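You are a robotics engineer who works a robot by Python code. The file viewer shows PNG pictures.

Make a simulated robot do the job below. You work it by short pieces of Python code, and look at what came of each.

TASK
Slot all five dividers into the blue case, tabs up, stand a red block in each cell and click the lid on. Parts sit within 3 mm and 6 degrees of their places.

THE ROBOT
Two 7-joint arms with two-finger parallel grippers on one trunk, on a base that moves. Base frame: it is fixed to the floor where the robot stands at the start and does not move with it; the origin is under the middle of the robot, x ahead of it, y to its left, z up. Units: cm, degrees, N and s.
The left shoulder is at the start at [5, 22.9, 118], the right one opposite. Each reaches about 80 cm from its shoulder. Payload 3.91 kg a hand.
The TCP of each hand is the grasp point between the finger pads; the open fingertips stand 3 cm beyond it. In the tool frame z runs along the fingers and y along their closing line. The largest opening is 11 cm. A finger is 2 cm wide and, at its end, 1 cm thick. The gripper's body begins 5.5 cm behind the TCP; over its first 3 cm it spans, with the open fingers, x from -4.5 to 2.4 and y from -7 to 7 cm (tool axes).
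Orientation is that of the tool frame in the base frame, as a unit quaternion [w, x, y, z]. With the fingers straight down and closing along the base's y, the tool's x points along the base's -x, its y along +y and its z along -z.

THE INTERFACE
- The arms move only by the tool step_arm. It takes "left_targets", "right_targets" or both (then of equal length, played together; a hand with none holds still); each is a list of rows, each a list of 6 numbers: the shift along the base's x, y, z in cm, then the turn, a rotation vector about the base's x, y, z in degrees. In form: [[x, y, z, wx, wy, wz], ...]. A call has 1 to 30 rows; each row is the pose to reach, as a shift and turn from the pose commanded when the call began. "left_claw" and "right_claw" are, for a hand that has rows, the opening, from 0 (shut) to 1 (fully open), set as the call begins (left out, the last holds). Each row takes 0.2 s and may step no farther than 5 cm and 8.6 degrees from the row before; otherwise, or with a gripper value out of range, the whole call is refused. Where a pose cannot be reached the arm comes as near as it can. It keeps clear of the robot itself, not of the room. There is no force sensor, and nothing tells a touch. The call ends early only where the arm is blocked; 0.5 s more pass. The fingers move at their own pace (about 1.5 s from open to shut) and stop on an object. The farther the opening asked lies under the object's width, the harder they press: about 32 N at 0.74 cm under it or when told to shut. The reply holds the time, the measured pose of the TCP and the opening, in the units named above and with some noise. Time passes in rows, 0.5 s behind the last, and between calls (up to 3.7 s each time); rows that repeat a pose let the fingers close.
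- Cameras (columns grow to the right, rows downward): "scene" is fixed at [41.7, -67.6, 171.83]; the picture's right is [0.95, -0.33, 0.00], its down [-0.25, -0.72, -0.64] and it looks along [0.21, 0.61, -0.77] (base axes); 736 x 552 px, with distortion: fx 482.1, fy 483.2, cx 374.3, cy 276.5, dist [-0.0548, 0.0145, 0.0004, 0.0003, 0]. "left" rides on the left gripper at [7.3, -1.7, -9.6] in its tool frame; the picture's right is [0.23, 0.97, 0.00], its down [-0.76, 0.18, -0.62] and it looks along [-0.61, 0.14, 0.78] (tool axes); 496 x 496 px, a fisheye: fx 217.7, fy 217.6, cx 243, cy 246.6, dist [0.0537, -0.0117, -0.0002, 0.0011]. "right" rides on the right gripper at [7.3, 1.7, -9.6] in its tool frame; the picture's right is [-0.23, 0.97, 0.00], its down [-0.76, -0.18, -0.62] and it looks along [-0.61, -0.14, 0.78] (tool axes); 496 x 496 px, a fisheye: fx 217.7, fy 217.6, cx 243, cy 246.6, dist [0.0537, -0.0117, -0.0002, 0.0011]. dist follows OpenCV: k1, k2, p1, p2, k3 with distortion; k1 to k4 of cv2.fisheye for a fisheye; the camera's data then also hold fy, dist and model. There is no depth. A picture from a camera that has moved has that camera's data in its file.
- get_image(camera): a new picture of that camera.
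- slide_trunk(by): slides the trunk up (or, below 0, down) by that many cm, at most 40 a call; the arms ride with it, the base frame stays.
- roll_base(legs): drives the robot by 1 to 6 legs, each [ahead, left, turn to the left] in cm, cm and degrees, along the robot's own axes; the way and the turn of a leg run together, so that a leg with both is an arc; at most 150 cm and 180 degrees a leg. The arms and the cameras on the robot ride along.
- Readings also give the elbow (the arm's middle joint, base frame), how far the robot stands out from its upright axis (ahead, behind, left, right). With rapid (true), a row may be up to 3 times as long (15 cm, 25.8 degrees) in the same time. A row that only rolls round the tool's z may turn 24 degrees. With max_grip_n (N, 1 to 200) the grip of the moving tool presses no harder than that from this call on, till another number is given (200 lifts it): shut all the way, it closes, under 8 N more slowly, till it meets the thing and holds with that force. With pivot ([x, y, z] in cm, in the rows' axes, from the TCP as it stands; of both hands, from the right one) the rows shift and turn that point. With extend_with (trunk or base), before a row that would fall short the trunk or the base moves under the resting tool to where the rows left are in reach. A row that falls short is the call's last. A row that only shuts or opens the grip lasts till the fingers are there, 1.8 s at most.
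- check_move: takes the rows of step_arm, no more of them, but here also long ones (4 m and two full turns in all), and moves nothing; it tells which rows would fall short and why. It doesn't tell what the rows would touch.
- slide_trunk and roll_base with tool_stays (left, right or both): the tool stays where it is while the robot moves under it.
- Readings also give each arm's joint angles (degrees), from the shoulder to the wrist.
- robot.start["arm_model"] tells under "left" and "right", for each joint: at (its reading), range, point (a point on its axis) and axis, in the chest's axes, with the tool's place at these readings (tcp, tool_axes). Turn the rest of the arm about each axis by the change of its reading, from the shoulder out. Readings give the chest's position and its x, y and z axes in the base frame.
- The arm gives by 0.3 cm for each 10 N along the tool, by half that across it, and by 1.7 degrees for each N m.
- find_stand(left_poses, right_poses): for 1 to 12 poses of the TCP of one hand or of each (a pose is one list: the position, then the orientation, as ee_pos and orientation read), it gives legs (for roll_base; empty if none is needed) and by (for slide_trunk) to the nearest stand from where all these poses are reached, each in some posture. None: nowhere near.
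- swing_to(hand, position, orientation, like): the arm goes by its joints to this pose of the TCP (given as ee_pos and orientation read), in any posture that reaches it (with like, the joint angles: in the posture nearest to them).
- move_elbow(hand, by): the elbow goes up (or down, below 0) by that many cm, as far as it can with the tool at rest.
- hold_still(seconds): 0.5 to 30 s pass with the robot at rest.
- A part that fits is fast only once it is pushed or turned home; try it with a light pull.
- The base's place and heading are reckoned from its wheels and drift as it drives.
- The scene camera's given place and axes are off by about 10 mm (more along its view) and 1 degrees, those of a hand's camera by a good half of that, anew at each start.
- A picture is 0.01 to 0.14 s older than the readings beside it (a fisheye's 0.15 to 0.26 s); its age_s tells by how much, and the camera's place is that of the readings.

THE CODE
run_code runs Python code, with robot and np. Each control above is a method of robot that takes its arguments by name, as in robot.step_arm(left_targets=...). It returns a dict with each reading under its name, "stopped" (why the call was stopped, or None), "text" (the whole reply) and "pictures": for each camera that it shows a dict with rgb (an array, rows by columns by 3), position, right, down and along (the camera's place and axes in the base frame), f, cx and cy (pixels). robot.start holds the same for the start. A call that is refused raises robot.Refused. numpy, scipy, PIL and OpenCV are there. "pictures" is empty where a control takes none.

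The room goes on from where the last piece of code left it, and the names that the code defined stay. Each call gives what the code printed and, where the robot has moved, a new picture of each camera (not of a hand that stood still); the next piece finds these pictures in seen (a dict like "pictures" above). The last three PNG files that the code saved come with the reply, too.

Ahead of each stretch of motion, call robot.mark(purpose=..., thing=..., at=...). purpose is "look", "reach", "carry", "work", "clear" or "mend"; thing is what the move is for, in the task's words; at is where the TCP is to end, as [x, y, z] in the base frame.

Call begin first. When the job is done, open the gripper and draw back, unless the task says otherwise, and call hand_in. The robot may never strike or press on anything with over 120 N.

Request:
begin()

```text
The code runs in /workdir/runs/start0.
time_s: 0.0
left_ee_pos: [45.2, 16.38, 118.92]
left_orientation: [0.0, -0.001, 1.0, -0.001]
left_finger_gap: 11.01
left_joint angles: [111.7, 36.4, -83.3, 91.6, -71.1, 108.4, -120.5]
left_elbow: [29.1, 39.96, 127.79]
right_ee_pos: [32.28, -14.22, 112.99]
right_orientation: [0.0, -0.001, 1.0, 0.0]
right_finger_gap: 11.0
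right_joint angles: [104.1, 43.8, -75.5, 124.8, -67.3, 103.4, -95.0]
right_elbow: [28.37, -42.88, 124.23]
trunk travel left (down, up): [-40.0, 10.3]
robot x, y, heading: [-0.32, -0.26, -0.1]
stands out: [49.9, 29.5, 46.2, 49.5]
chest position: [-0.02, -0.01, 118.02]
chest axes: [[1.0, 0.0, 0.0], [0.0, 1.0, 0.0], [0.0, 0.0, 1.0]]
at 0 s; pictures: scene, right, left
```

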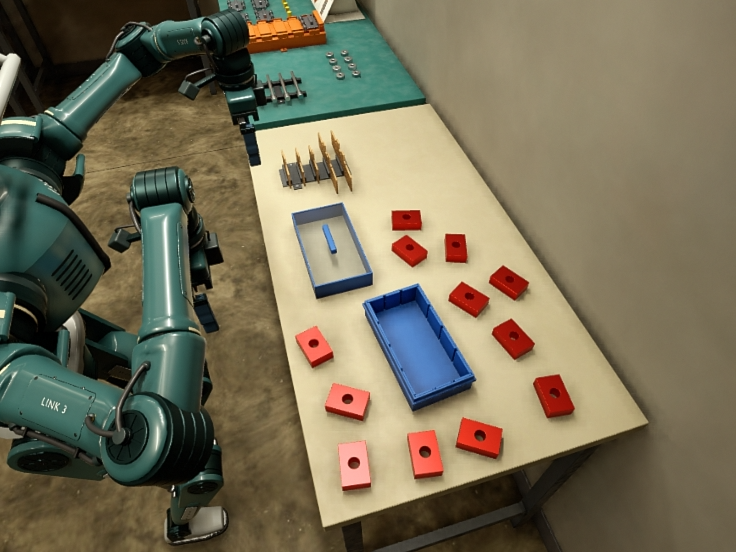

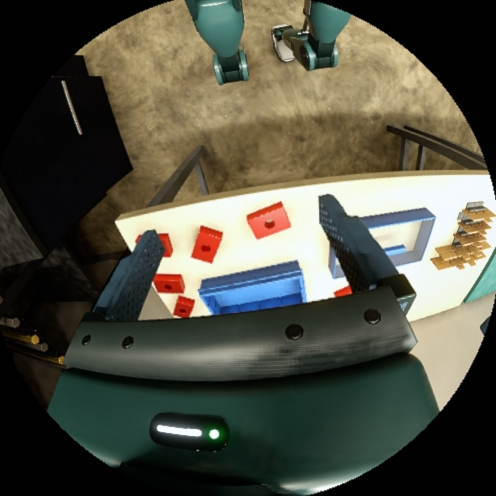

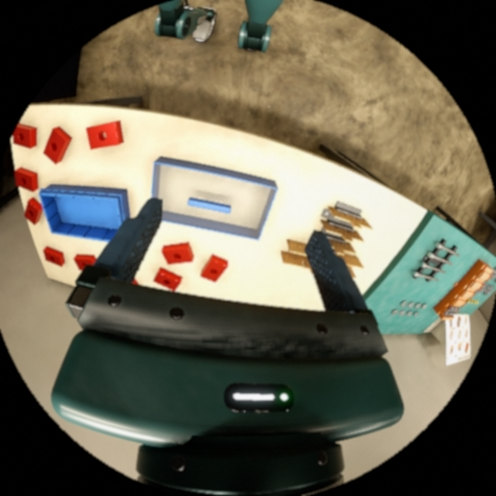

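```python
import cv2, os, json
from PIL import Image
S=robot.start
print(S.keys())
for k,v in S['pictures'].items():
    print(k,{a:b for a,b in v.items() if a!='rgb'})
print(S['arm_model'])
def crop(rgb,x0,y0,x1,y1,s,name):
    im=Image.fromarray(rgb[y0:y1,x0:x1]).resize(((x1-x0)*s,(y1-y0)*s),Image.BICUBIC); im.save(name)
P0=S['pictures']
crop(P0['scene']['rgb'],265,115,375,205,9,'a.png')
crop(P0['scene']['rgb'],345,270,495,420,7,'b.png')
crop(P0['scene']['rgb'],275,190,395,310,8,'c.png')
print(os.listdir('.'))
```

```text
dict_keys(['stopped', 'text', 'time_s', 'left_ee_pos', 'left_orientation', 'left_finger_gap', 'left_joint angles', 'left_elbow', 'right_ee_pos', 'right_orientation', 'right_finger_gap', 'right_joint angles', 'right_elbow', 'trunk travel left (down, up)', 'robot x, y, heading', 'stands out', 'chest position', 'chest axes', 'pictures', 'arm_model'])
scene {'position': array([ 41.7 , -67.6 , 171.83]), 'right': array([ 0.9457, -0.325 ,  0.    ]), 'down': array([-0.249 , -0.7244, -0.6429]), 'along': array([ 0.209,  0.608, -0.766]), 'f': 482.1, 'cx': 374.3, 'cy': 276.5, 'fy': 483.2, 'dist': array([-0.0548,  0.0145,  0.0004,  0.0003,  0.    ]), 'model': 'radial', 'age_s': 0.112}
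right {'position': array([ 25.13, -12.41, 122.39]), 'right': array([ 2.262e-01,  9.741e-01, -7.000e-04]), 'down': array([ 0.7611, -0.1763,  0.6243]), 'along': array([ 0.608 , -0.1417, -0.7812]), 'f': 217.7, 'cx': 243.0, 'cy': 246.6, 'fy': 217.6, 'dist': array([ 0.0537, -0.0117, -0.0002,  0.0011]), 'model': 'fisheye', 'age_s': 0.252}
left {'position': array([ 37.94,  14.72, 128.45]), 'right': array([-0.2283,  0.9736, -0.0011]), 'down': array([0.761 , 0.1793, 0.6234]), 'along': array([ 0.6071,  0.1414, -0.7819]), 'f': 217.7, 'cx': 243.0, 'cy': 246.6, 'fy': 217.6, 'dist': array([ 0.0537, -0.0117, -0.0002,  0.0011]), 'model': 'fisheye', 'age_s': 0.156}
{'left': {'at': [111.7, 36.42, -83.33, 91.64, -71.12, 108.44, -120.54], 'range': [[-66.0, 170.0], [-23.0, 147.0], [-147.0, 147.0], [2.0, 144.0], [-164.0, 164.0], [-115.0, 115.0], [-172.0, 172.0]], 'point': [[5.0, 16.46, 0.0], [5.0, 22.9, 0.0], [11.95, 28.42, 2.77], [29.19, 39.7, 9.87], [35.35, 33.01, 13.53], [45.21, 16.37, 20.01], [45.22, 16.36, 14.51]], 'axis': [[0.0, -1.0, 0.0], [-0.3697, 0.0, 0.9291], [-0.7477, -0.5936, -0.2975], [0.4313, -0.0935, -0.8974], [-0.4834, 0.8159, -0.3173], [0.8604, 0.5096, -0.0002], [-0.0003, 0.001, 1.0]], 'slides': [False, False, False, False, False, False, False], 'tcp': [45.22, 16.35, 1.01], 'tool_axes': [[-1.0, -0.0017, -0.0003], [-0.0017, 1.0, -0.001], [0.0003, -0.001, -1.0]]}, 'right': {'at': [104.06, 43.85, -75.55, 124.83, -67.31, 103.44, -95.0], 'range': [[-66.0, 170.0], [-23.0, 147.0], [-147.0, 147.0], [2.0, 144.0], [-164.0, 164.0], [-115.0, 115.0], [-172.0, 172.0]], 'point': [[5.0, -16.46, 0.0], [5.0, -22.9, 0.0], [11.51, -29.34, 1.63], [27.87, -42.98, 6.24], [30.5, -34.02, 9.22], [32.23, -14.25, 13.97], [32.24, -14.25, 8.47]], 'axis': [[0.0, -1.0, 0.0], [0.2429, 0.0, -0.97], [0.6996,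 -0.6927, 0.1752], [-0.403, -0.18, 0.8973], [0.0848, 0.9689, 0.2325], [-0.9962, 0.0873, -0.0001], [0.0001, 0.0001, -1.0]], 'slides': [False, False, False, False, False, False, False], 'tcp': [32.24, -14.25, -5.03], 'tool_axes': [[-1.0, 0.0001, -0.0001], [0.0001, 1.0, 0.0001], [0.0001, 0.0001, -1.0]]}}
['now.json', '.link', '.new', 'a.png', '.mark', 'c.png', '.shown', 'printed.txt', 'pics', 'b.png']
at 0 s; pictures: a.png, b.png, c.png
```

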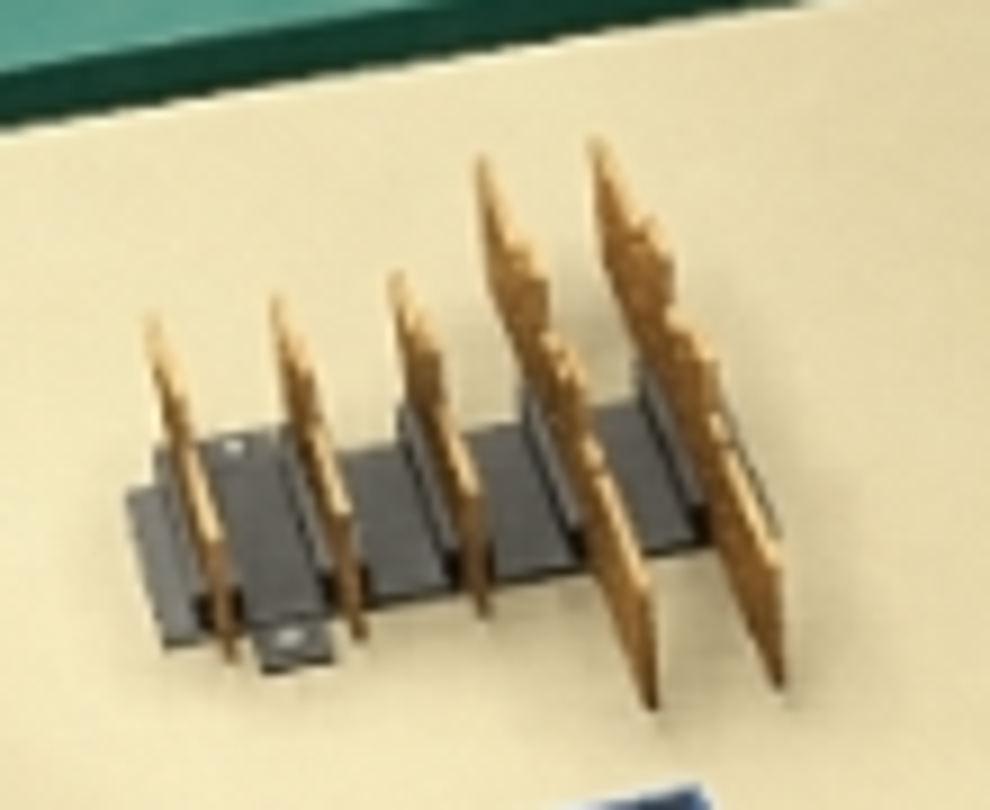

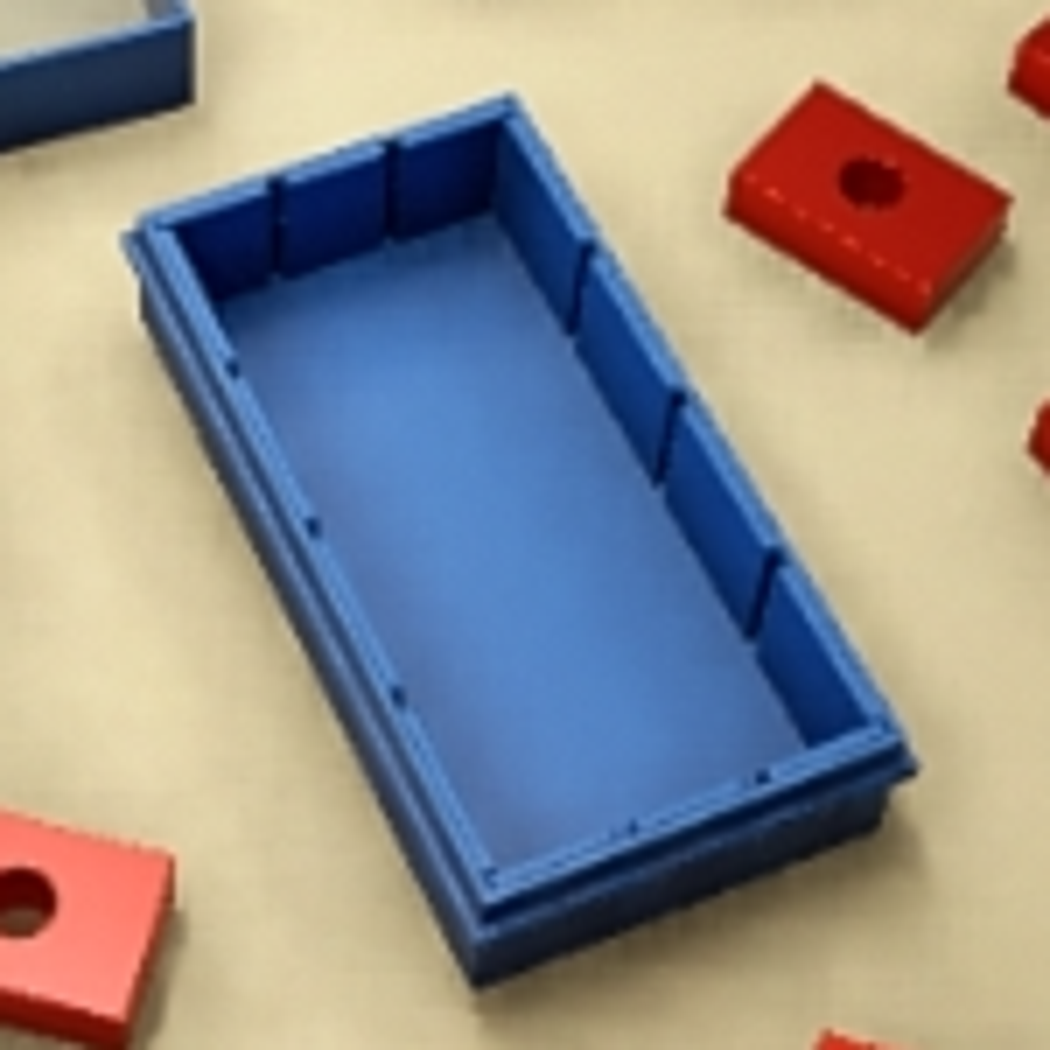

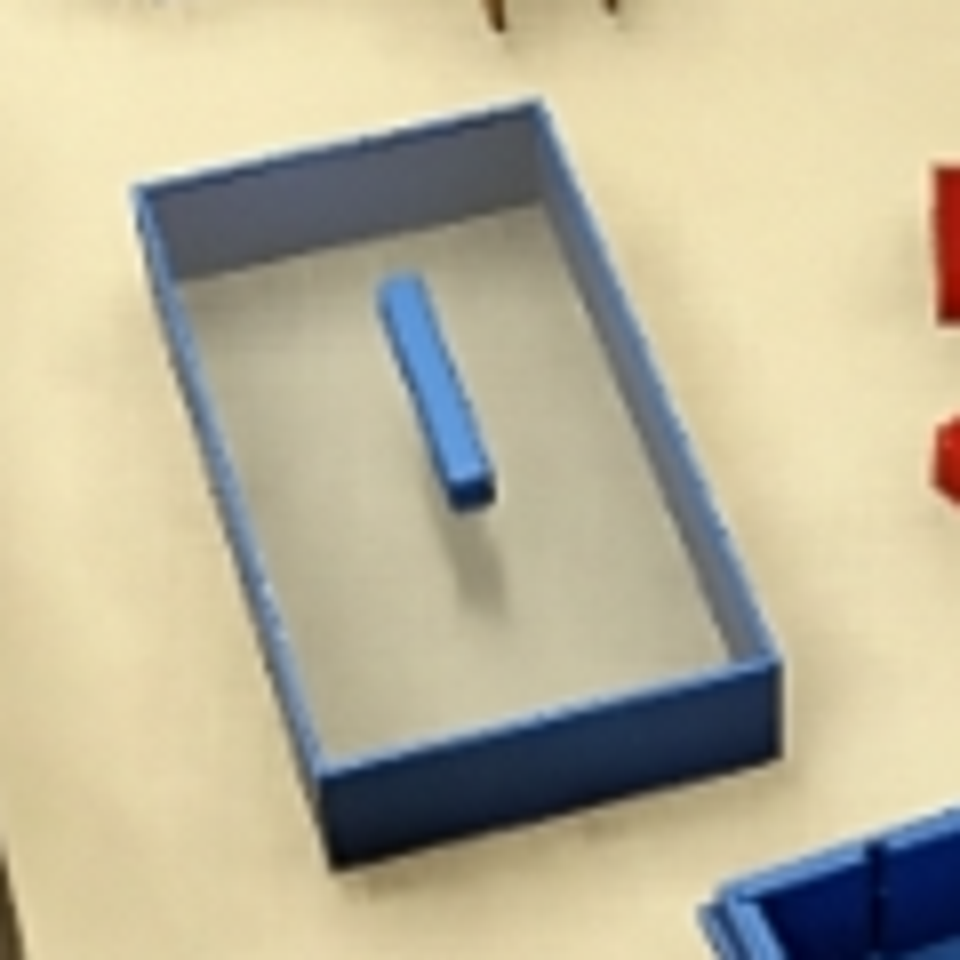

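```python
def grab(cam,n=4):
    ims=[];p=None
    for i in range(n):
        r=robot.get_image(camera=cam); p=r['pictures'][cam]; ims.append(p['rgb'].astype(np.float32))
    p=dict(p); p['rgb']=np.clip(np.mean(ims,0)+.5,0,255).astype(np.uint8); p['R']=r
    return p
A0={c:grab(c,6) for c in ['scene','left','right']}
print(A0['left']['R']['text'])
crop(A0['left']['rgb'],270,185,390,290,9,'a.png')
crop(A0['right']['rgb'],415,185,496,285,10,'b.png')
crop(A0['left']['rgb'],0,100,300,310,4,'c.png')
```

```text
taken
at 0 s; pictures: a.png, b.png, c.png
```

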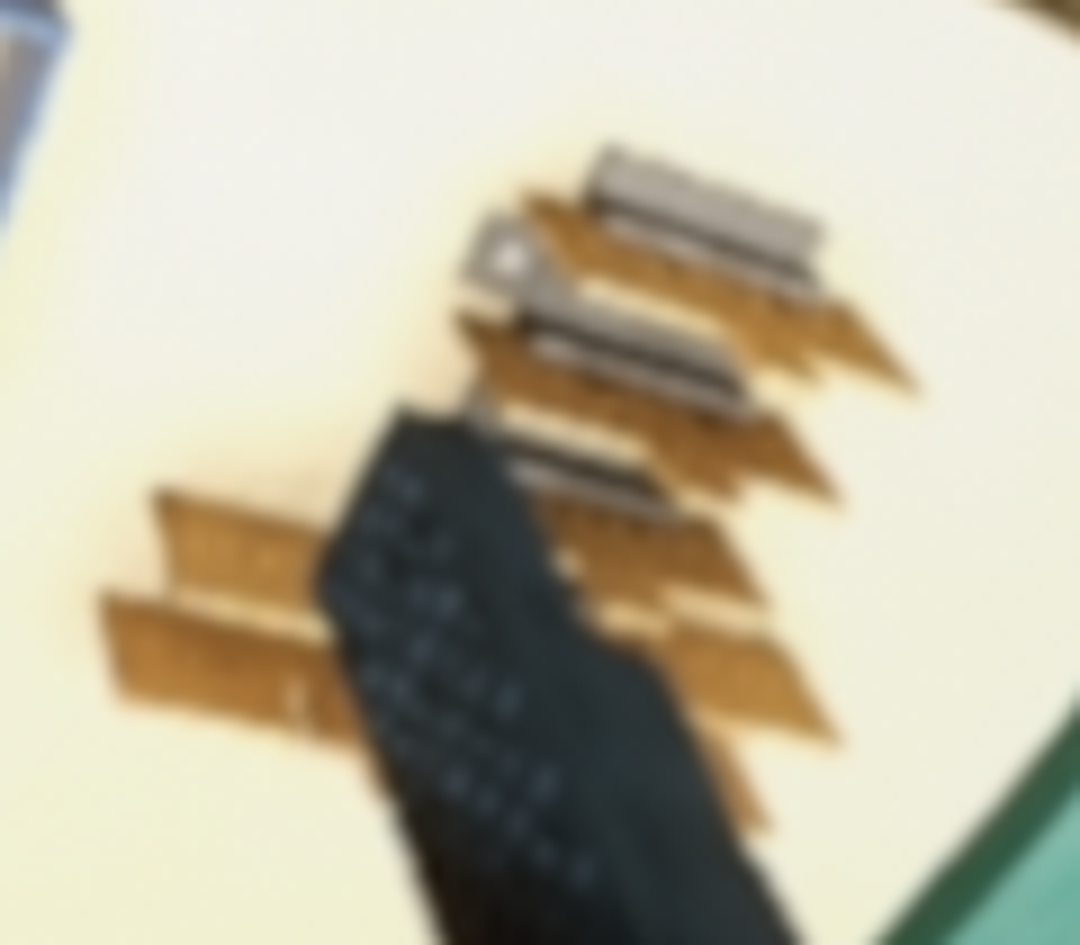

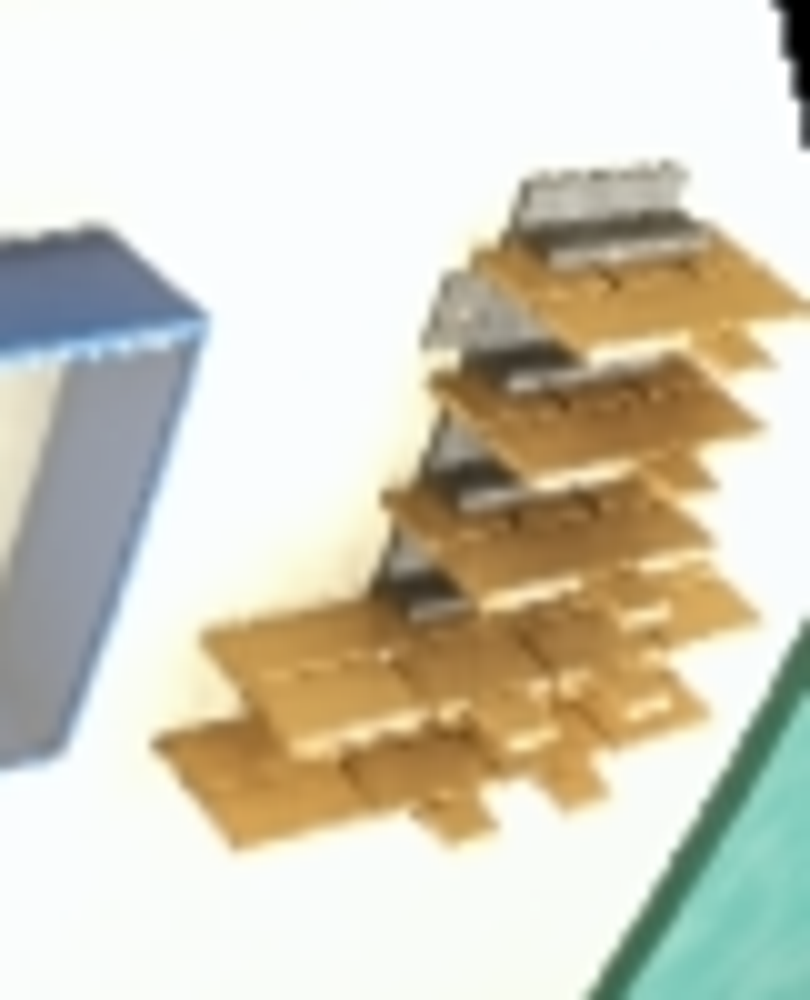

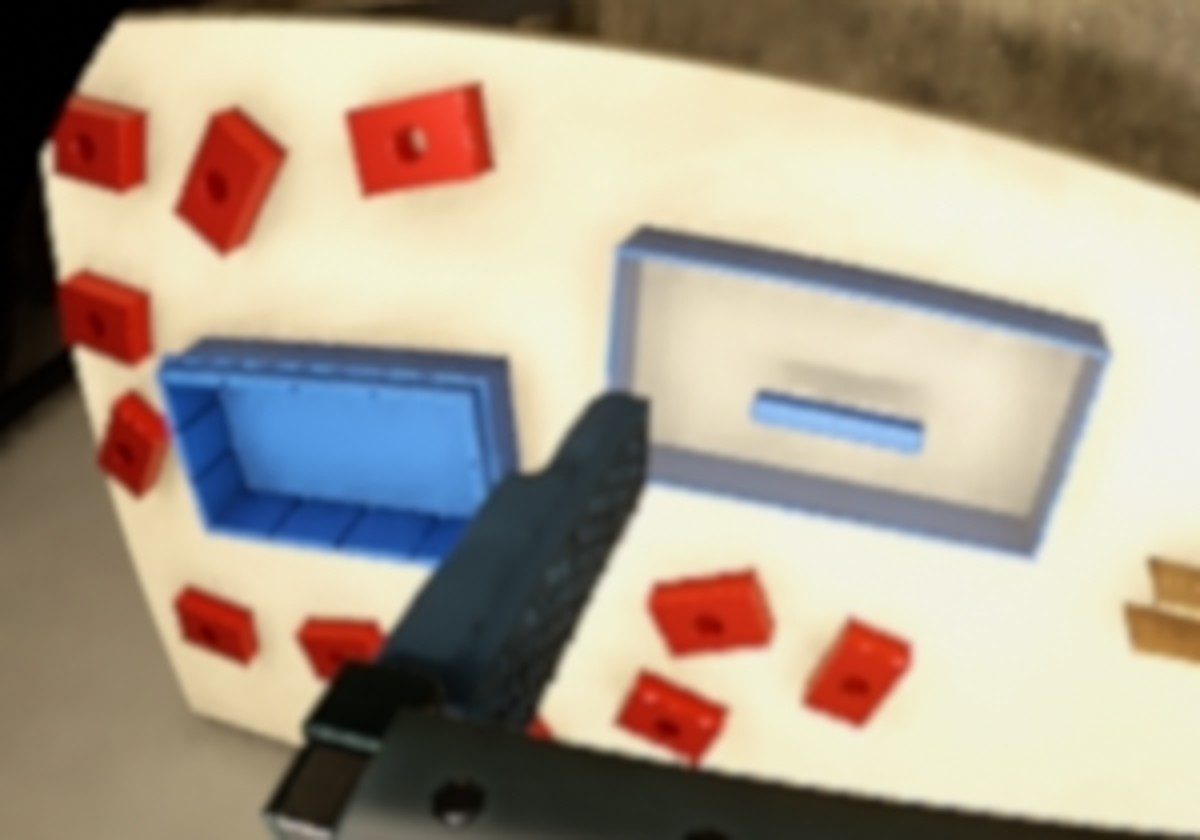

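```python
from scipy.spatial.transform import Rotation as Rot
from scipy.optimize import least_squares
np.set_printoptions(precision=2,suppress=True,linewidth=160)
def camR(c): 
    M=np.stack([c['right'],c['down'],c['along']],0); u,s,vt=np.linalg.svd(M); return u@vt
def proj(c,X):
    X=np.atleast_2d(np.asarray(X,float)); p=(X-c['position'])@camR(c).T
    d=c['dist']
    if c['model']=='fisheye':
        r=np.hypot(p[:,0],p[:,1]); th=np.arctan2(r,p[:,2]); td=th*(1+d[0]*th**2+d[1]*th**4+d[2]*th**6+d[3]*th**8)
        s=td/np.maximum(r,1e-9); x=p[:,0]*s; y=p[:,1]*s
    else:
        a=p[:,0]/p[:,2]; b=p[:,1]/p[:,2]; r2=a*a+b*b; k=1+d[0]*r2+d[1]*r2**2+d[4]*r2**3
        x=a*k+2*d[2]*a*b+d[3]*(r2+2*a*a); y=b*k+d[2]*(r2+2*b*b)+2*d[3]*a*b
    return np.stack([c['f']*x+c['cx'],c['fy']*y+c['cy']],1)
def ray(c,uv):
    uv=np.atleast_2d(np.asarray(uv,float)); x=(uv[:,0]-c['cx'])/c['f']; y=(uv[:,1]-c['cy'])/c['fy']; d=c['dist']
    if c['model']=='fisheye':
        td=np.hypot(x,y); th=td.copy()
        for i in range(20): th=td/(1+d[0]*th**2+d[1]*th**4+d[2]*th**6+d[3]*th**8)
        s=np.sin(th)/np.maximum(td,1e-9); v=np.stack([x*s,y*s,np.cos(th)],1)
    else:
        a=x.copy(); b=y.copy()
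        for i in range(20):
            r2=a*a+b*b; k=1+d[0]*r2+d[1]*r2**2+d[4]*r2**3
            a,b=(x-2*d[2]*a*b-d[3]*(r2+2*a*a))/k,(y-d[2]*(r2+2*b*b)-2*d[3]*a*b)/k
        v=np.stack([a,b,np.ones_like(a)],1); v/=np.linalg.norm(v,axis=1)[:,None]
    return v@camR(c)
def onz(c,uv,z):
    v=ray(c,uv); t=(z-c['position'][2])/v[:,2]; return c['position']+v*t[:,None]
def tri(obs):
    A=np.zeros((3,3)); b=np.zeros(3)
    for c,uv in obs:
        v=ray(c,uv)[0]; M=np.eye(3)-np.outer(v,v); A+=M; b+=M@c['position']
    X=np.linalg.solve(A,b); return X,[np.round(proj(c,X)[0]-uv,1) for c,uv in obs]
def uc(x0,y0,s,pts): return (np.atleast_2d(np.array(pts,float))+.5)/s-.5+[x0,y0]
sc=A0['scene'];L0=A0['left'];R0=A0['right']
crop(sc['rgb'],285,315,445,500,6,'a.png')
crop(R0['rgb'],110,185,330,325,5,'b.png')
crop(sc['rgb'],380,200,590,430,5,'c.png')
```

```text
at 0 s; pictures: a.png, b.png, c.png
```

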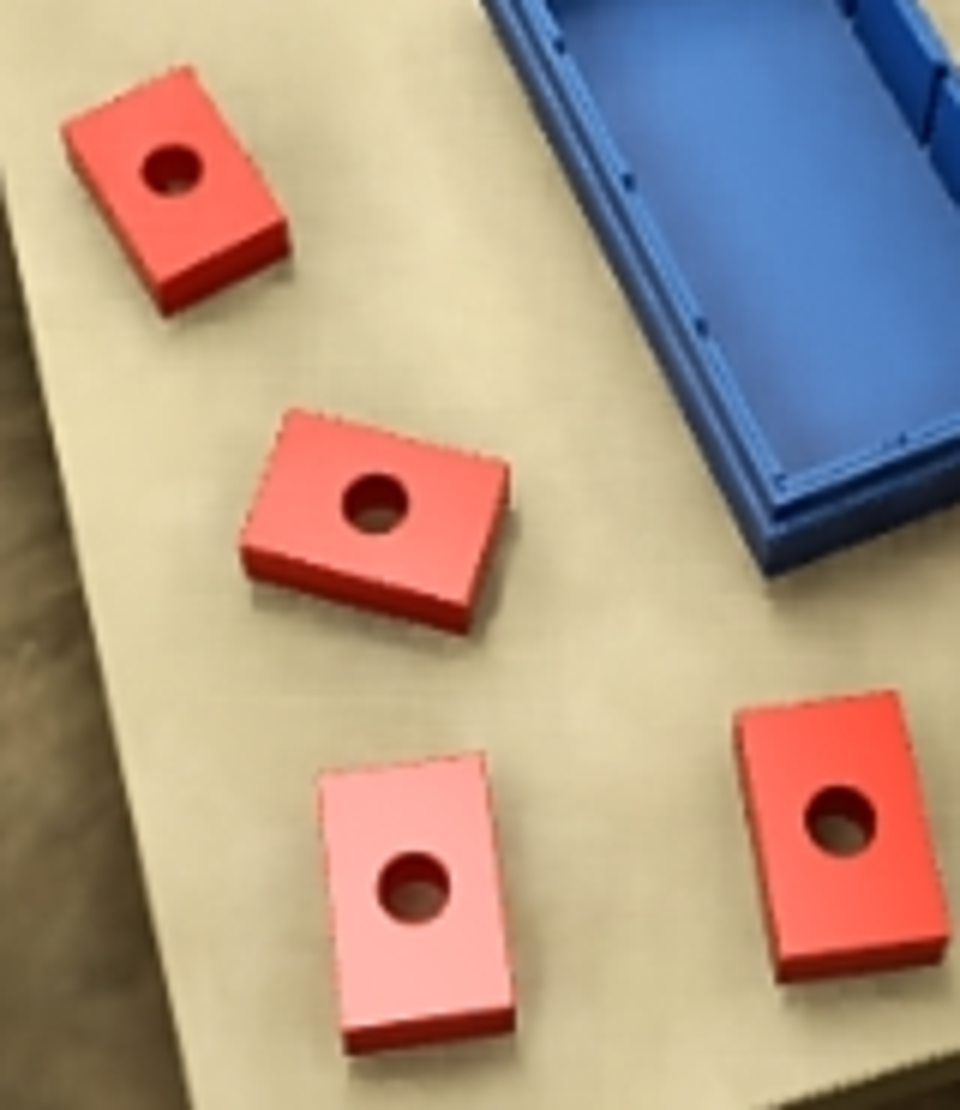

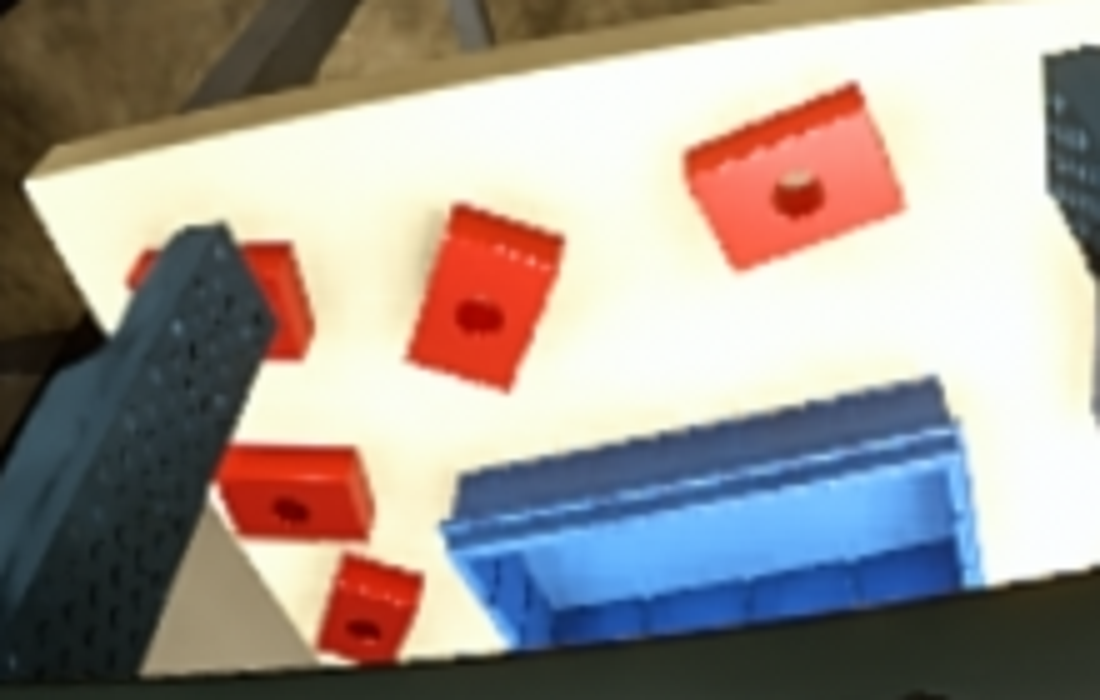

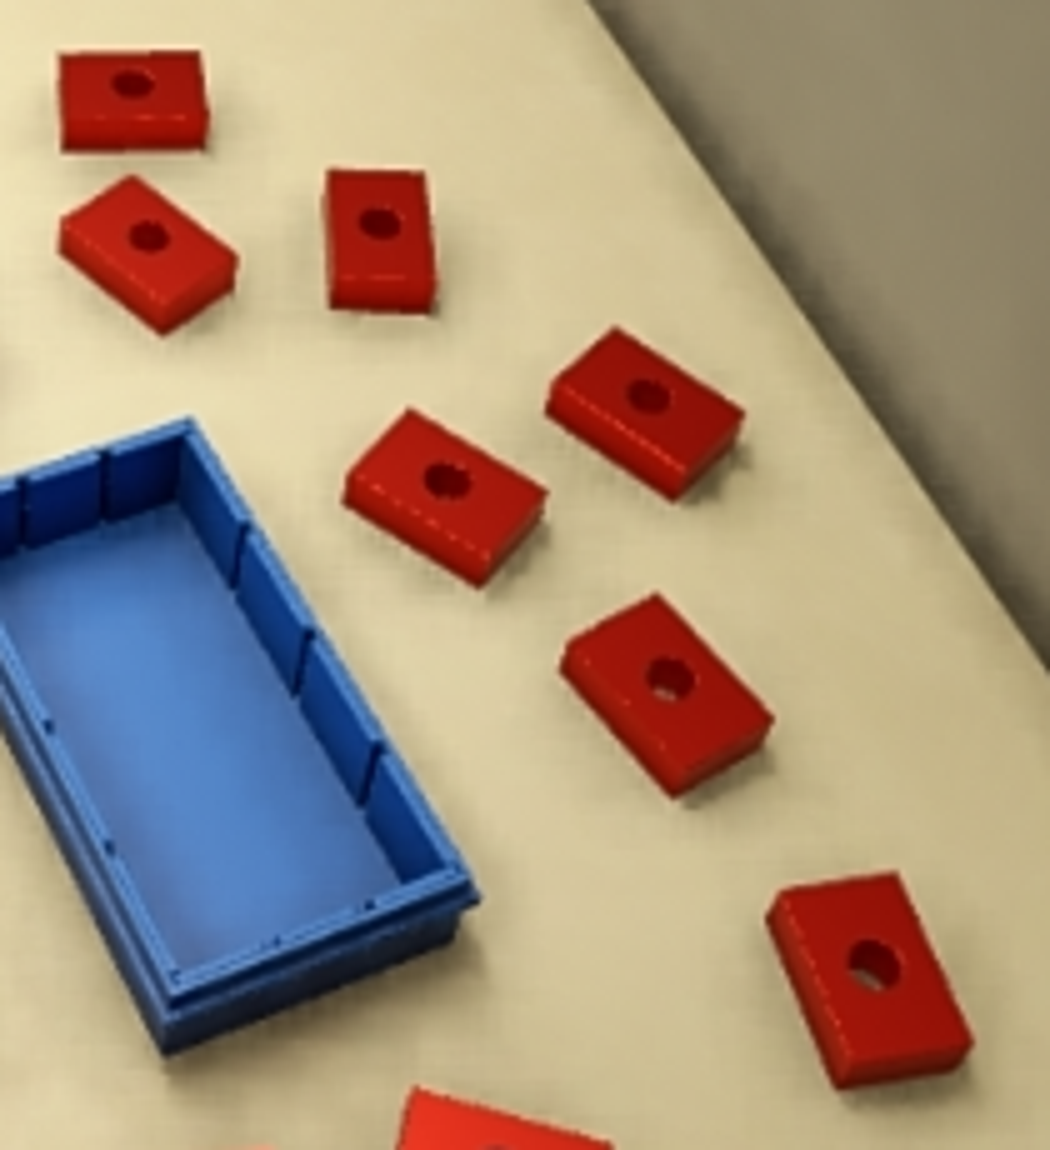

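```python
sa=lambda *p: uc(285,315,6,p); rb=lambda *p: uc(110,185,5,p); scc=lambda *p: uc(380,200,5,p); lc=lambda *p: uc(0,100,4,p)
sb=lambda *p: uc(345,270,7,p); sl=lambda *p: uc(275,190,8,p); sd=lambda *p: uc(265,115,9,p); ld=lambda *p: uc(270,185,9,p); rd=lambda *p: uc(415,185,10,p)
pts={
'b1':[(sc,sa((172,170))[0]),(R0,rb((797,195))[0]),(L0,lc((411,147))[0])],
'b2':[(sc,sa((375,503))[0]),(R0,rb((480,316))[0]),(L0,lc((216,186))[0])],
'b3':[(sc,sa((413,887))[0]),(L0,lc((85,149))[0])],
'b4':[(sc,sa((840,821))[0]),(R0,rb((290,510))[0]),(L0,lc((96,323))[0])],
'b5':[(sc,np.array([480,435.5])),(R0,rb((363,629))[0]),(L0,lc((124,451))[0])],
'b6':[(sc,scc((874,965))[0]),(L0,lc((209,633))[0])],
'b10':[(sc,scc((380,223))[0]),(L0,lc((667,726))[0])],
'b11':[(sc,scc((149,236))[0]),(L0,lc((708,624))[0])],
'b12':[(sc,scc((132,84))[0]),(L0,lc((855,685))[0])],
'tablecorner':[(sc,np.array([323,526.5])),(R0,rb((25,182))[0]),(L0,lc((120,18))[0])],
'lid_nl':[(sc,sl((135,187))[0]),(L0,lc((1110,352))[0]),(R0,rd((208,318))[0])],
'lid_nr':[(sc,sl((322,775))[0]),(L0,lc((617,247))[0])],
'lid_fl':[(sc,sl((540,100))[0]),(L0,lc((1035,557))[0]),(R0,rd((62,757))[0])],
'case_nl_bot':[(sc,sb((140,318))[0]),(L0,lc((509,358))[0]),(R0,rb((937,375))[0])],
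'case_nr_bot':[(sc,sb((477,990))[0]),(L0,lc((203,339))[0]),(R0,rb((459,475))[0])],
'long2_r_top':[(sc,sd((778,565))[0]),(L0,ld((120,697))[0]),(R0,rd((233,850))[0])],
'long2_r_bot':[(sc,sd((781,688))[0]),(L0,ld((98,593))[0]),(R0,rd((150,742))[0])],
'long1_r_top':[(sc,sd((652,590))[0]),(R0,rd((292,758))[0])],
'long1_r_bot':[(sc,sd((654,712))[0]),(L0,ld((152,490))[0]),(R0,rd((199,637))[0])],
'long1_l_top':[(sc,sd((480,150))[0]),(L0,ld((845,745))[0]),(R0,rd((762,620))[0])],
'long2_l_top':[(sc,sd((596,135))[0]),(L0,ld((775,835))[0]),(R0,rd((712,715))[0])],
's1_l_top':[(sc,sd((150,308))[0]),(L0,ld((922,392))[0])],
's1_r_bot':[(sc,sd((230,663))[0]),(L0,ld((518,192))[0]),(R0,rd((468,250))[0])],
's2_l_top':[(sc,sd((276,288))[0]),(L0,ld((845,505))[0]),(R0,rd((767,428))[0])],
's2_r_bot':[(sc,sd((358,642))[0]),(L0,ld((452,316))[0]),(R0,rd((425,375))[0])],
's3_l_top':[(sc,sd((396,265))[0]),(L0,ld((772,612))[0]),(R0,rd((718,545))[0])],
}
for k,o in pts.items():
    X,e=tri(o); print(k,X,[list(x) for x in e])
```

```text
b1 [ 48.19 -12.52  86.59] [[np.float64(4.5), np.float64(-2.4)], [np.float64(0.4), np.float64(-1.5)], [np.float64(-1.2), np.float64(-3.8)]]
b2 [ 51.07 -26.67  86.69] [[np.float64(4.0), np.float64(-2.8)], [np.float64(-0.4), np.float64(-1.4)], [np.float64(-0.8), np.float64(-2.6)]]
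b3 [ 48.53 -38.77  86.51] [[np.float64(4.4), np.float64(-2.3)], [np.float64(-0.4), np.float64(-3.3)]]
b4 [ 61.02 -40.91  86.72] [[np.float64(3.5), np.float64(-3.3)], [np.float64(-0.6), np.float64(-1.0)], [np.float64(-0.5), np.float64(-1.9)]]
b5 [ 71.53 -41.52  86.84] [[np.float64(2.5), np.float64(-3.3)], [np.float64(-0.8), np.float64(-0.8)], [np.float64(-0.3), np.float64(-1.4)]]
b6 [ 88.81 -38.82  86.93] [[np.float64(1.8), np.float64(-2.1)], [np.float64(-0.3), np.float64(-1.6)]]
b10 [87.24  3.26 87.09] [[np.float64(0.8), np.float64(-1.3)], [np.float64(-0.3), np.float64(-1.2)]]
b11 [76.29  6.09 87.14] [[np.float64(1.0), np.float64(-1.5)], [np.float64(-0.3), np.float64(-1.7)]]
b12 [79.29 16.18 87.33] [[np.float64(0.7), np.float64(-1.3)], [np.float64(-0.3), np.float64(-1.4)]]
tablecorner [ 41.25 -45.88  80.07] [[np.float64(8.7), np.float64(-2.1)], [np.float64(8.5), np.float64(-8.6)], [np.float64(-9.6), np.float64(-1.2)]]
lid_nl [51.77 24.58 89.73] [[np.float64(1.7), np.float64(-2.1)], [np.float64(0.0), np.float64(-3.4)], [np.float64(-0.6), np.float64(0.0)]]
lid_nr [51.7   0.4  88.53] [[np.float64(2.7), np.float64(-1.8)], [np.float64(-0.2), np.float64(-3.7)]]
lid_fl [64.69 24.31 89.84] [[np.float64(0.5), np.float64(-2.1)], [np.float64(-0.5), np.float64(-1.3)], [np.float64(-0.8), np.float64(-0.6)]]
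case_nl_bot [60.74 -7.69 84.74] [[np.float64(3.1), np.float64(-3.1)], [np.float64(-1.0), np.float64(-2.9)], [np.float64(-0.2), np.float64(-1.3)]]
case_nr_bot [ 62.44 -32.18  84.55] [[np.float64(3.5), np.float64(-3.2)], [np.float64(-0.6), np.float64(-2.4)], [np.float64(-0.4), np.float64(-0.9)]]
long2_r_top [69.22 31.61 90.97] [[np.float64(-0.1), np.float64(-1.5)], [np.float64(-0.2), np.float64(-0.7)], [np.float64(-0.8), np.float64(-0.3)]]
long2_r_bot [69.22 31.6  86.49] [[np.float64(0.2), np.float64(-2.0)], [np.float64(-0.2), np.float64(-1.2)], [np.float64(-0.9), np.float64(-0.3)]]
long1_r_top [65.11 31.24 91.48] [[np.float64(-0.6), np.float64(-1.7)], [np.float64(-1.6), np.float64(-0.5)]]
long1_r_bot [65.31 31.8  86.56] [[np.float64(0.3), np.float64(-2.2)], [np.float64(-0.1), np.float64(-1.6)], [np.float64(-1.1), np.float64(-0.1)]]
long1_l_top [65.69 53.35 91.96] [[np.float64(-0.6), np.float64(0.1)], [np.float64(1.3), np.float64(-0.2)], [np.float64(-1.2), np.float64(1.0)]]
long2_l_top [69.52 53.27 91.87] [[np.float64(-0.7), np.float64(-0.3)], [np.float64(1.1), np.float64(-0.2)], [np.float64(-1.3), np.float64(0.8)]]
s1_l_top [53.89 46.72 93.21] [[np.float64(0.2), np.float64(-0.4)], [np.float64(-0.1), np.float64(-0.6)]]
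s1_r_bot [53.81 37.6  86.88] [[np.float64(1.2), np.float64(-1.7)], [np.float64(0.7), np.float64(-3.4)], [np.float64(-0.7), np.float64(1.0)]]
s2_l_top [57.83 48.03 92.  ] [[np.float64(-0.3), np.float64(0.1)], [np.float64(1.7), np.float64(-1.1)], [np.float64(-1.1), np.float64(1.6)]]
s2_r_bot [57.66 37.45 86.85] [[np.float64(0.8), np.float64(-2.0)], [np.float64(0.5), np.float64(-3.0)], [np.float64(-1.0), np.float64(0.9)]]
s3_l_top [61.58 47.82 92.13] [[np.float64(-0.5), np.float64(0.0)], [np.float64(1.3), np.float64(-0.5)], [np.float64(-1.1), np.float64(1.2)]]
at 0 s; pictures: none, as the robot has not moved
```

```python
def adj(c,d):
    # d: 3 shift (cm) + 3 rotvec (deg), base axes
    c2=dict(c); R=Rot.from_rotvec(np.radians(d[3:6])).as_matrix()
    c2['position']=c['position']+d[:3]
    for k in ('right','down','along'): c2[k]=R@c[k]
    return c2
use={k:v for k,v in pts.items() if k not in('tablecorner','s1_l_top')}
names=list(use); X0=np.array([tri(use[k])[0] for k in names])
cid={id(sc):0,id(L0):1,id(R0):2}; cams=[sc,L0,R0]
def res(p):
    cs=[adj(cams[i],p[6*i:6*i+6]) for i in range(3)]; X=p[18:].reshape(-1,3); r=[]
    for k,x in zip(names,X):
        for c,uv in use[k]: r+=list((proj(cs[cid[id(c)]],x)[0]-uv)/0.4)
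    r+=list(p[:6]/[.8,.8,.8,.7,.7,.7])+list(p[6:12]/[.4,.4,.4,.4,.4,.4])+list(p[12:18]/[.4,.4,.4,.4,.4,.4])
    zb=np.array([x[2] for k,x in zip(names,X) if k[0]=='b']); r+=list((zb-zb.mean())/0.03)
    zb=np.array([x[2] for k,x in zip(names,X) if k[:3]=='lid']); r+=list((zb-zb.mean())/0.05)
    return np.array(r)
o=least_squares(res,np.r_[np.zeros(18),X0.ravel()],loss='soft_l1')
print(o.x[:18].reshape(3,6),np.sqrt(np.mean(o.fun**2)))
for k,x in zip(names,o.x[18:].reshape(-1,3)): print(k,x)
sc1=adj(sc,o.x[:6]); L1=adj(L0,o.x[6:12]); R1=adj(R0,o.x[12:18])
print('table',onz(sc1,[(323,526.5),(648,423),(432,104),(250,160),(280,290)],84.8))
for z in (80,85,90,100,105,110,115): print(z,onz(sc1,[(110,268),(88,315),(135,345),(228,520)],z).round(1).tolist())
print(onz(sc1,[(228,520)],3))
crop(sc['rgb'],0,100,300,552,2,'a.png')
crop(R0['rgb'],130,0,400,200,4,'b.png')
```

```text
[[ 0.39 -0.69 -0.46  0.3  -0.47 -0.32]
 [-0.35 -0.14  1.06  0.92  0.49  0.21]
 [ 0.19  0.35 -0.38 -0.42  0.44 -0.29]] 0.6038024725814822
b1 [ 48.62 -12.63  85.83]
b2 [ 51.54 -26.95  85.84]
b3 [ 48.99 -39.07  85.84]
b4 [ 61.6  -41.37  85.84]
b5 [ 72.34 -42.04  85.84]
b6 [ 90.11 -39.23  85.84]
b10 [89.17  3.66 85.84]
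b11 [77.97  6.54 85.84]
b12 [81.3  17.13 85.84]
lid_nl [52.99 26.22 87.55]
lid_nr [52.49  0.49 87.57]
lid_fl [66.61 26.   87.56]
case_nl_bot [61.63 -7.69 83.46]
case_nr_bot [ 63.08 -32.56  83.56]
long2_r_top [71.65 33.98 88.48]
long2_r_bot [71.63 34.02 83.72]
long1_r_top [67.58 33.83 88.88]
long1_r_bot [67.55 34.3  83.73]
long1_l_top [68.87 59.   88.34]
long2_l_top [72.89 58.64 88.41]
s1_r_bot [55.61 41.05 83.54]
s2_l_top [60.35 53.21 88.32]
s2_r_bot [59.7  40.82 83.55]
s3_l_top [64.34 52.77 88.62]
table [[ 41.05 -47.17  84.8 ]
 [104.33 -50.51  84.8 ]
 [111.36  68.08  84.8 ]
 [ 46.9   56.38  84.8 ]
 [ 45.05   4.42  84.8 ]]
80 [[5.3, 29.8, 80.0], [0.4, 15.8, 80.0], [10.9, 3.5, 80.0], [25.4, -39.6, 80.0]]
85 [[7.3, 24.4, 85.0], [2.7, 11.2, 85.0], [12.6, -0.4, 85.0], [26.3, -41.2, 85.0]]
90 [[9.3, 19.0, 90.0], [5.0, 6.6, 90.0], [14.3, -4.3, 90.0], [27.2, -42.8, 90.0]]
100 [[13.4, 8.3, 100.0], [9.5, -2.6, 100.0], [17.8, -12.2, 100.0], [29.1, -45.9, 100.0]]
105 [[15.4, 2.9, 105.0], [11.8, -7.2, 105.0], [19.5, -16.1, 105.0], [30.0, -47.5, 105.0]]
110 [[17.4, -2.4, 110.0], [14.1, -11.8, 110.0], [21.2, -20.1, 110.0], [30.9, -49.0, 110.0]]
115 [[19.4, -7.8, 115.0], [16.4, -16.4, 115.0], [22.9, -24.0, 115.0], [31.8, -50.6, 115.0]]
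[[ 11.35 -15.45   3.  ]]
at 0 s; pictures: a.png, b.png
```

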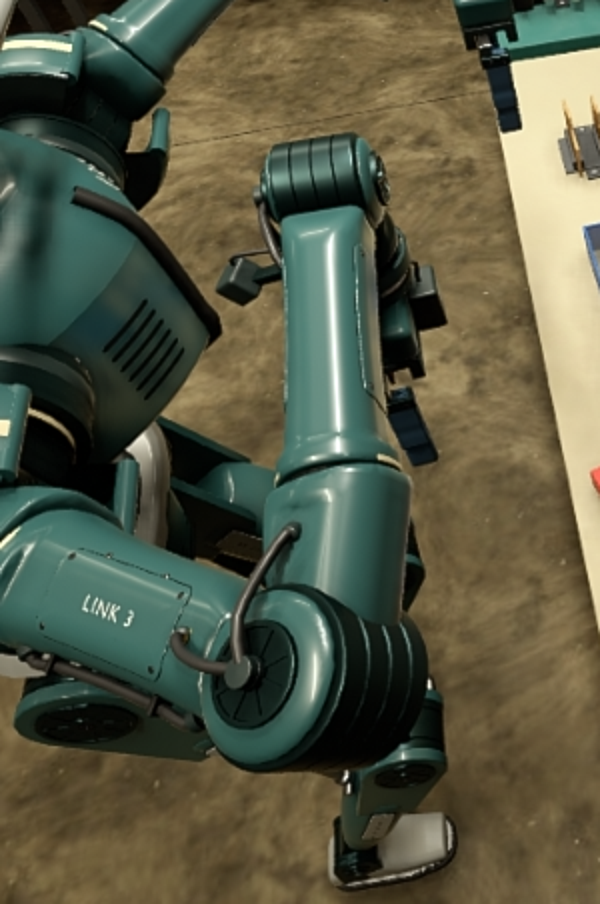

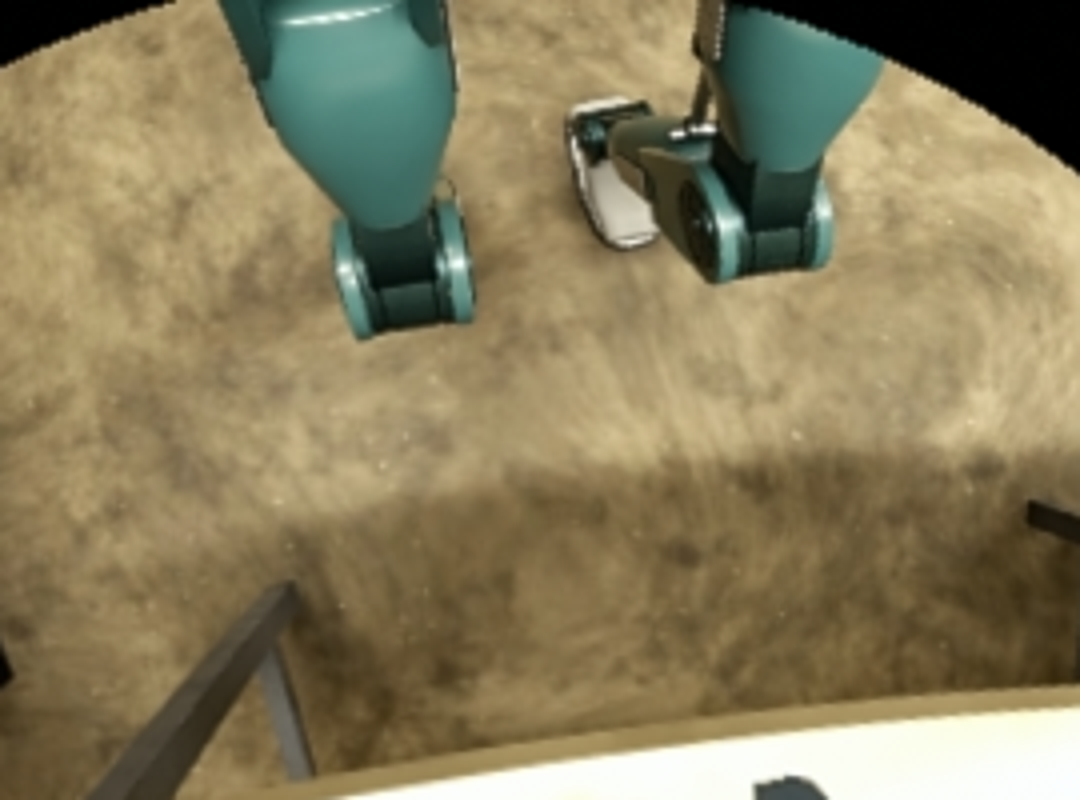

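```python
from scipy.ndimage import map_coordinates, gaussian_filter
from scipy.spatial import ConvexHull
def Rz(a): a=np.radians(a); return np.array([[np.cos(a),-np.sin(a),0],[np.sin(a),np.cos(a),0],[0,0,1.]])
CORN=np.array([[i,j,k] for i in(-.5,.5) for j in(-.5,.5) for k in(0,1.)])
def blockpts(b,dim,zt): return (CORN*dim)@Rz(b[2]).T+[b[0],b[1],zt]
def redmask(rgb):
    f=rgb.astype(float); return (f[...,0]-f[...,1])/(f[...,0]+10)
m=redmask(sc['rgb']); M=(m>0.2)&(sc['rgb'][...,0]>40)&(np.abs(sc['rgb'][...,1].astype(int)-sc['rgb'][...,2])<35)
M[:200]=0; M[:,:280]=0
n,lab,st,cen=cv2.connectedComponentsWithStats(M.astype(np.uint8))
ZT=83.6
seeds=[(313,344),(347,400),(354,464),(425,453),(480,436),(554,395),(513,338),(469,298),(509,281),(456,247),(409,250),(406,219)]
def hulldist(P,q):
    h=ConvexHull(P); return (q@h.equations[:,:2].T+h.equations[:,2]).max(1)
conts=[]
for s in seeds:
    i=np.argmin(np.linalg.norm(cen-s,axis=1)+1000*(st[:,4]<100))
    big=cv2.resize((lab==i).astype(np.float32),None,fx=4,fy=4,interpolation=cv2.INTER_LINEAR)>0.5
    c=max(cv2.findContours(big.astype(np.uint8),cv2.RETR_EXTERNAL,cv2.CHAIN_APPROX_NONE)[0],key=len)[::4,0]
    conts.append((c+.5)/4-.5)
B=[]
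for s,c in zip(seeds,conts):
    x=onz(sc1,c.mean(0),ZT+1)[0]; best=None
    for a in range(0,180,30):
        o=least_squares(lambda b:hulldist(proj(sc1,blockpts(b,[7.2,4.9,2.2],ZT)),c),[x[0],x[1],a])
        if best is None or o.cost<best.cost: best=o
    B.append(best.x)
B=np.array(B)
o=least_squares(lambda p:np.concatenate([hulldist(proj(sc1,blockpts(b,p[:3],ZT)),c) for b,c in zip(p[3:].reshape(-1,3),conts)]),np.r_[7.2,4.9,2.2,B.ravel()],loss='soft_l1')
BD=o.x[:3]; B=o.x[3:].reshape(-1,3); B[:,2]%=180; print(BD,np.sqrt(np.mean(o.fun**2))); print(B)
# case
print('floor pts',onz(sc1,sb((140,318),(477,990),(880,828)),ZT))
for z in (88,88.5,89):
    print(z); print(onz(sc1,sb((135,220),(512,92),(897,735),(484,905)),z)); print(onz(sc1,sb((275,177),(390,140),(632,825),(762,777),(232,367),(312,525),(397,695),(590,245),(680,395),(777,557)),z))
print('legs',onz(R1,[(203,148),(389,128)],0))
```

```text
[7.72 5.13 2.53] 0.3666115052626409
[[ 48.65 -12.85 101.98]
 [ 51.54 -27.15 145.69]
 [ 48.97 -39.23  78.39]
 [ 61.64 -41.5   78.55]
 [ 72.31 -42.08 143.69]
 [ 90.07 -39.32  80.14]
 [ 89.16 -24.88 101.21]
 [ 84.96 -12.15 120.44]
 [ 96.14 -10.8  115.02]
 [ 89.16   3.44  67.25]
 [ 77.85   6.36 111.49]
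 [ 81.23  16.8  162.23]]
floor pts [[ 61.51  -7.81  83.6 ]
 [ 63.05 -32.58  83.6 ]
 [ 75.85 -31.82  83.6 ]]
88
[[ 61.58  -7.24  88.  ]
 [ 74.67  -6.29  88.  ]
 [ 75.89 -31.24  88.  ]
 [ 63.09 -32.18  88.  ]]
[[ 66.28  -7.07  88.  ]
 [ 70.24  -6.85  88.  ]
 [ 67.8  -31.32  88.  ]
 [ 71.78 -31.17  88.  ]
 [ 62.57 -13.46  88.  ]
 [ 62.9  -19.47  88.  ]
 [ 63.21 -25.48  88.  ]
 [ 74.59 -12.76  88.  ]
 [ 74.9  -18.81  88.  ]
 [ 75.22 -24.89  88.  ]]
88.5
[[ 61.46  -7.61  88.5 ]
 [ 74.48  -6.66  88.5 ]
 [ 75.69 -31.46  88.5 ]
 [ 62.97 -32.4   88.5 ]]
[[ 66.13  -7.43  88.5 ]
 [ 70.07  -7.22  88.5 ]
 [ 67.65 -31.54  88.5 ]
 [ 71.6  -31.39  88.5 ]
 [ 62.45 -13.79  88.5 ]
 [ 62.78 -19.76  88.5 ]
 [ 63.08 -25.73  88.5 ]
 [ 74.4  -13.1   88.5 ]
 [ 74.71 -19.1   88.5 ]
 [ 75.02 -25.15  88.5 ]]
89
[[ 61.34  -7.98  89.  ]
 [ 74.28  -7.03  89.  ]
 [ 75.48 -31.68  89.  ]
 [ 62.84 -32.61  89.  ]]
[[ 65.99  -7.8   89.  ]
 [ 69.91  -7.59  89.  ]
 [ 67.49 -31.76  89.  ]
 [ 71.42 -31.62  89.  ]
 [ 62.33 -14.12  89.  ]
 [ 62.65 -20.05  89.  ]
 [ 62.95 -25.99  89.  ]
 [ 74.2  -13.43  89.  ]
 [ 74.51 -19.4   89.  ]
 [ 74.82 -25.41  89.  ]]
legs [[ 45.99 -40.98   0.  ]
 [ 51.67  68.51   0.  ]]
at 0 s; pictures: none, as the robot has not moved
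```

```python
AM=S['arm_model']
def _rot(a,t):
    x,y,z=a; c=np.cos(t); s=np.sin(t); C=1-c
    return np.array([[c+x*x*C,x*y*C-z*s,x*z*C+y*s],[y*x*C+z*s,c+y*y*C,y*z*C-x*s],[z*x*C-y*s,z*y*C+x*s,c+z*z*C]])
ARM={}
for h in AM:
    a=AM[h]; ax=np.array(a['axis']); ax/=np.linalg.norm(ax,axis=1)[:,None]
    u,s,vt=np.linalg.svd(np.array(a['tool_axes']).T)
    ARM[h]=dict(at=np.array(a['at']),rng=np.array(a['range']),pt=np.array(a['point']),ax=ax,tcp=np.array(a['tcp']),R=u@vt)
def fk(h,q):
    a=ARM[h]; R=np.eye(3); t=np.zeros(3); ps=[];axs=[]
    for i in range(7):
        ps.append(R@a['pt'][i]+t); axs.append(R@a['ax'][i])
        Ri=_rot(a['ax'][i],np.radians(q[i]-a['at'][i])); t=t+R@(a['pt'][i]-Ri@a['pt'][i]); R=R@Ri
    return R@a['tcp']+t,R@a['R'],np.array(ps),np.array(axs)
def rlog(R): return Rot.from_matrix(R).as_rotvec()
def ik(h,p,R,q0,it=60,center=0.3):
    a=ARM[h]; q=np.array(q0,float); lo,hi=a['rng'].T; mid=(lo+hi)/2; half=(hi-lo)/2
    for k in range(it):
        pp,RR,ps,axs=fk(h,q); e=np.r_[(p-pp)/30,rlog(R@RR.T)]
        J=np.vstack([np.cross(axs,pp-ps).T/30,axs.T]); Ji=J.T@np.linalg.inv(J@J.T+1e-3*np.eye(6))
        g=-((q-mid)/half)**5*center*(k<it-8)
        dq=np.degrees(Ji@e+(np.eye(7)-Ji@J)@g); m=np.abs(dq).max()
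        if m>15: dq*=15/m
        q=np.clip(q+dq,lo+1,hi-1)
        if m<0.05: break
    pp,RR,ps,axs=fk(h,q)
    return q,np.linalg.norm(p-pp)+np.degrees(np.linalg.norm(rlog(R@RR.T)))*0.5,min((q-lo).min(),(hi-q).min())
for h in ARM:
    a=ARM[h]; print(h,np.linalg.norm(a['pt'][3]-a['pt'][1]),np.linalg.norm(a['pt'][5]-a['pt'][3]))
    q=a['at'].copy(); q[3]=15; print(np.linalg.norm(fk(h,q)[2][5]-a['pt'][1])); q[3]=30; print(np.linalg.norm(fk(h,q)[2][5]-a['pt'][1]))
def q2R(q): return Rot.from_quat([q[1],q[2],q[3],q[0]]).as_matrix()
def R2q(R): q=Rot.from_matrix(R).as_quat(); return [q[3],q[0],q[1],q[2]]
def draw(c,segs,box,s,name,col=(255,0,255),pts=None):
    x0,y0,x1,y1=box; im=cv2.resize(c['rgb'][y0:y1,x0:x1],None,fx=s,fy=s,interpolation=cv2.INTER_CUBIC)
    for sg in segs:
        A,Bp=np.array(sg[0]),np.array(sg[1]); P=proj(c,np.linspace(A,Bp,12)); P=((P-[x0,y0]+.5)*s-.5)
        cv2.polylines(im,[np.round(P*8).astype(np.int32)],False,sg[2] if len(sg)>2 else col,1,cv2.LINE_AA,3)
    if pts is not None:
        for p in pts: cv2.circle(im,tuple(np.round(((np.array(p)-[x0,y0]+.5)*s-.5)*8).astype(int).tolist()),10,(0,255,0),-1,cv2.LINE_AA,3)
    Image.fromarray(im).save(name)
def boxsegs(lo,hi,R=np.eye(3),t=np.zeros(3)):
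    c=np.array([[x,y,z] for x in(lo[0],hi[0]) for y in(lo[1],hi[1]) for z in(lo[2],hi[2])])@R.T+t
    return [(c[i],c[j]) for i in range(8) for j in range(i) if bin(i^j).count('1')==1]
Rl=q2R(S['left_orientation']); pl=np.array(S['left_ee_pos'])
sg=boxsegs([-4.5,-7,-8.5],[2.4,7,-5.5],Rl,pl)+boxsegs([-1,5.5,-3],[1,6.5,3],Rl,pl)+boxsegs([-1,-6.5,-3],[1,-5.5,3],Rl,pl)+boxsegs([7,-2,-9.9],[7.6,-1.4,-9.3],Rl,pl)
draw(sc1,sg,(160,0,290,180),6,'a.png')
draw(L0,sg[:36],(0,150,496,400),3,'b.png')
Rr=q2R(S['right_orientation']); pr=np.array(S['right_ee_pos'])
sg=boxsegs([-4.5,-7,-8.5],[2.4,7,-5.5],Rr,pr)+boxsegs([-1,5.5,-3],[1,6.5,3],Rr,pr)+boxsegs([-1,-6.5,-3],[1,-5.5,3],Rr,pr)
draw(R0,sg,(0,150,496,400),3,'c.png')
```

```text
left 31.061439116692583 30.06241673585143
60.99371515738
59.95177356509318
right 31.06736068609627 30.069509473884
61.00587525153891
59.9620693068384
at 0 s; pictures: a.png, b.png, c.png
```

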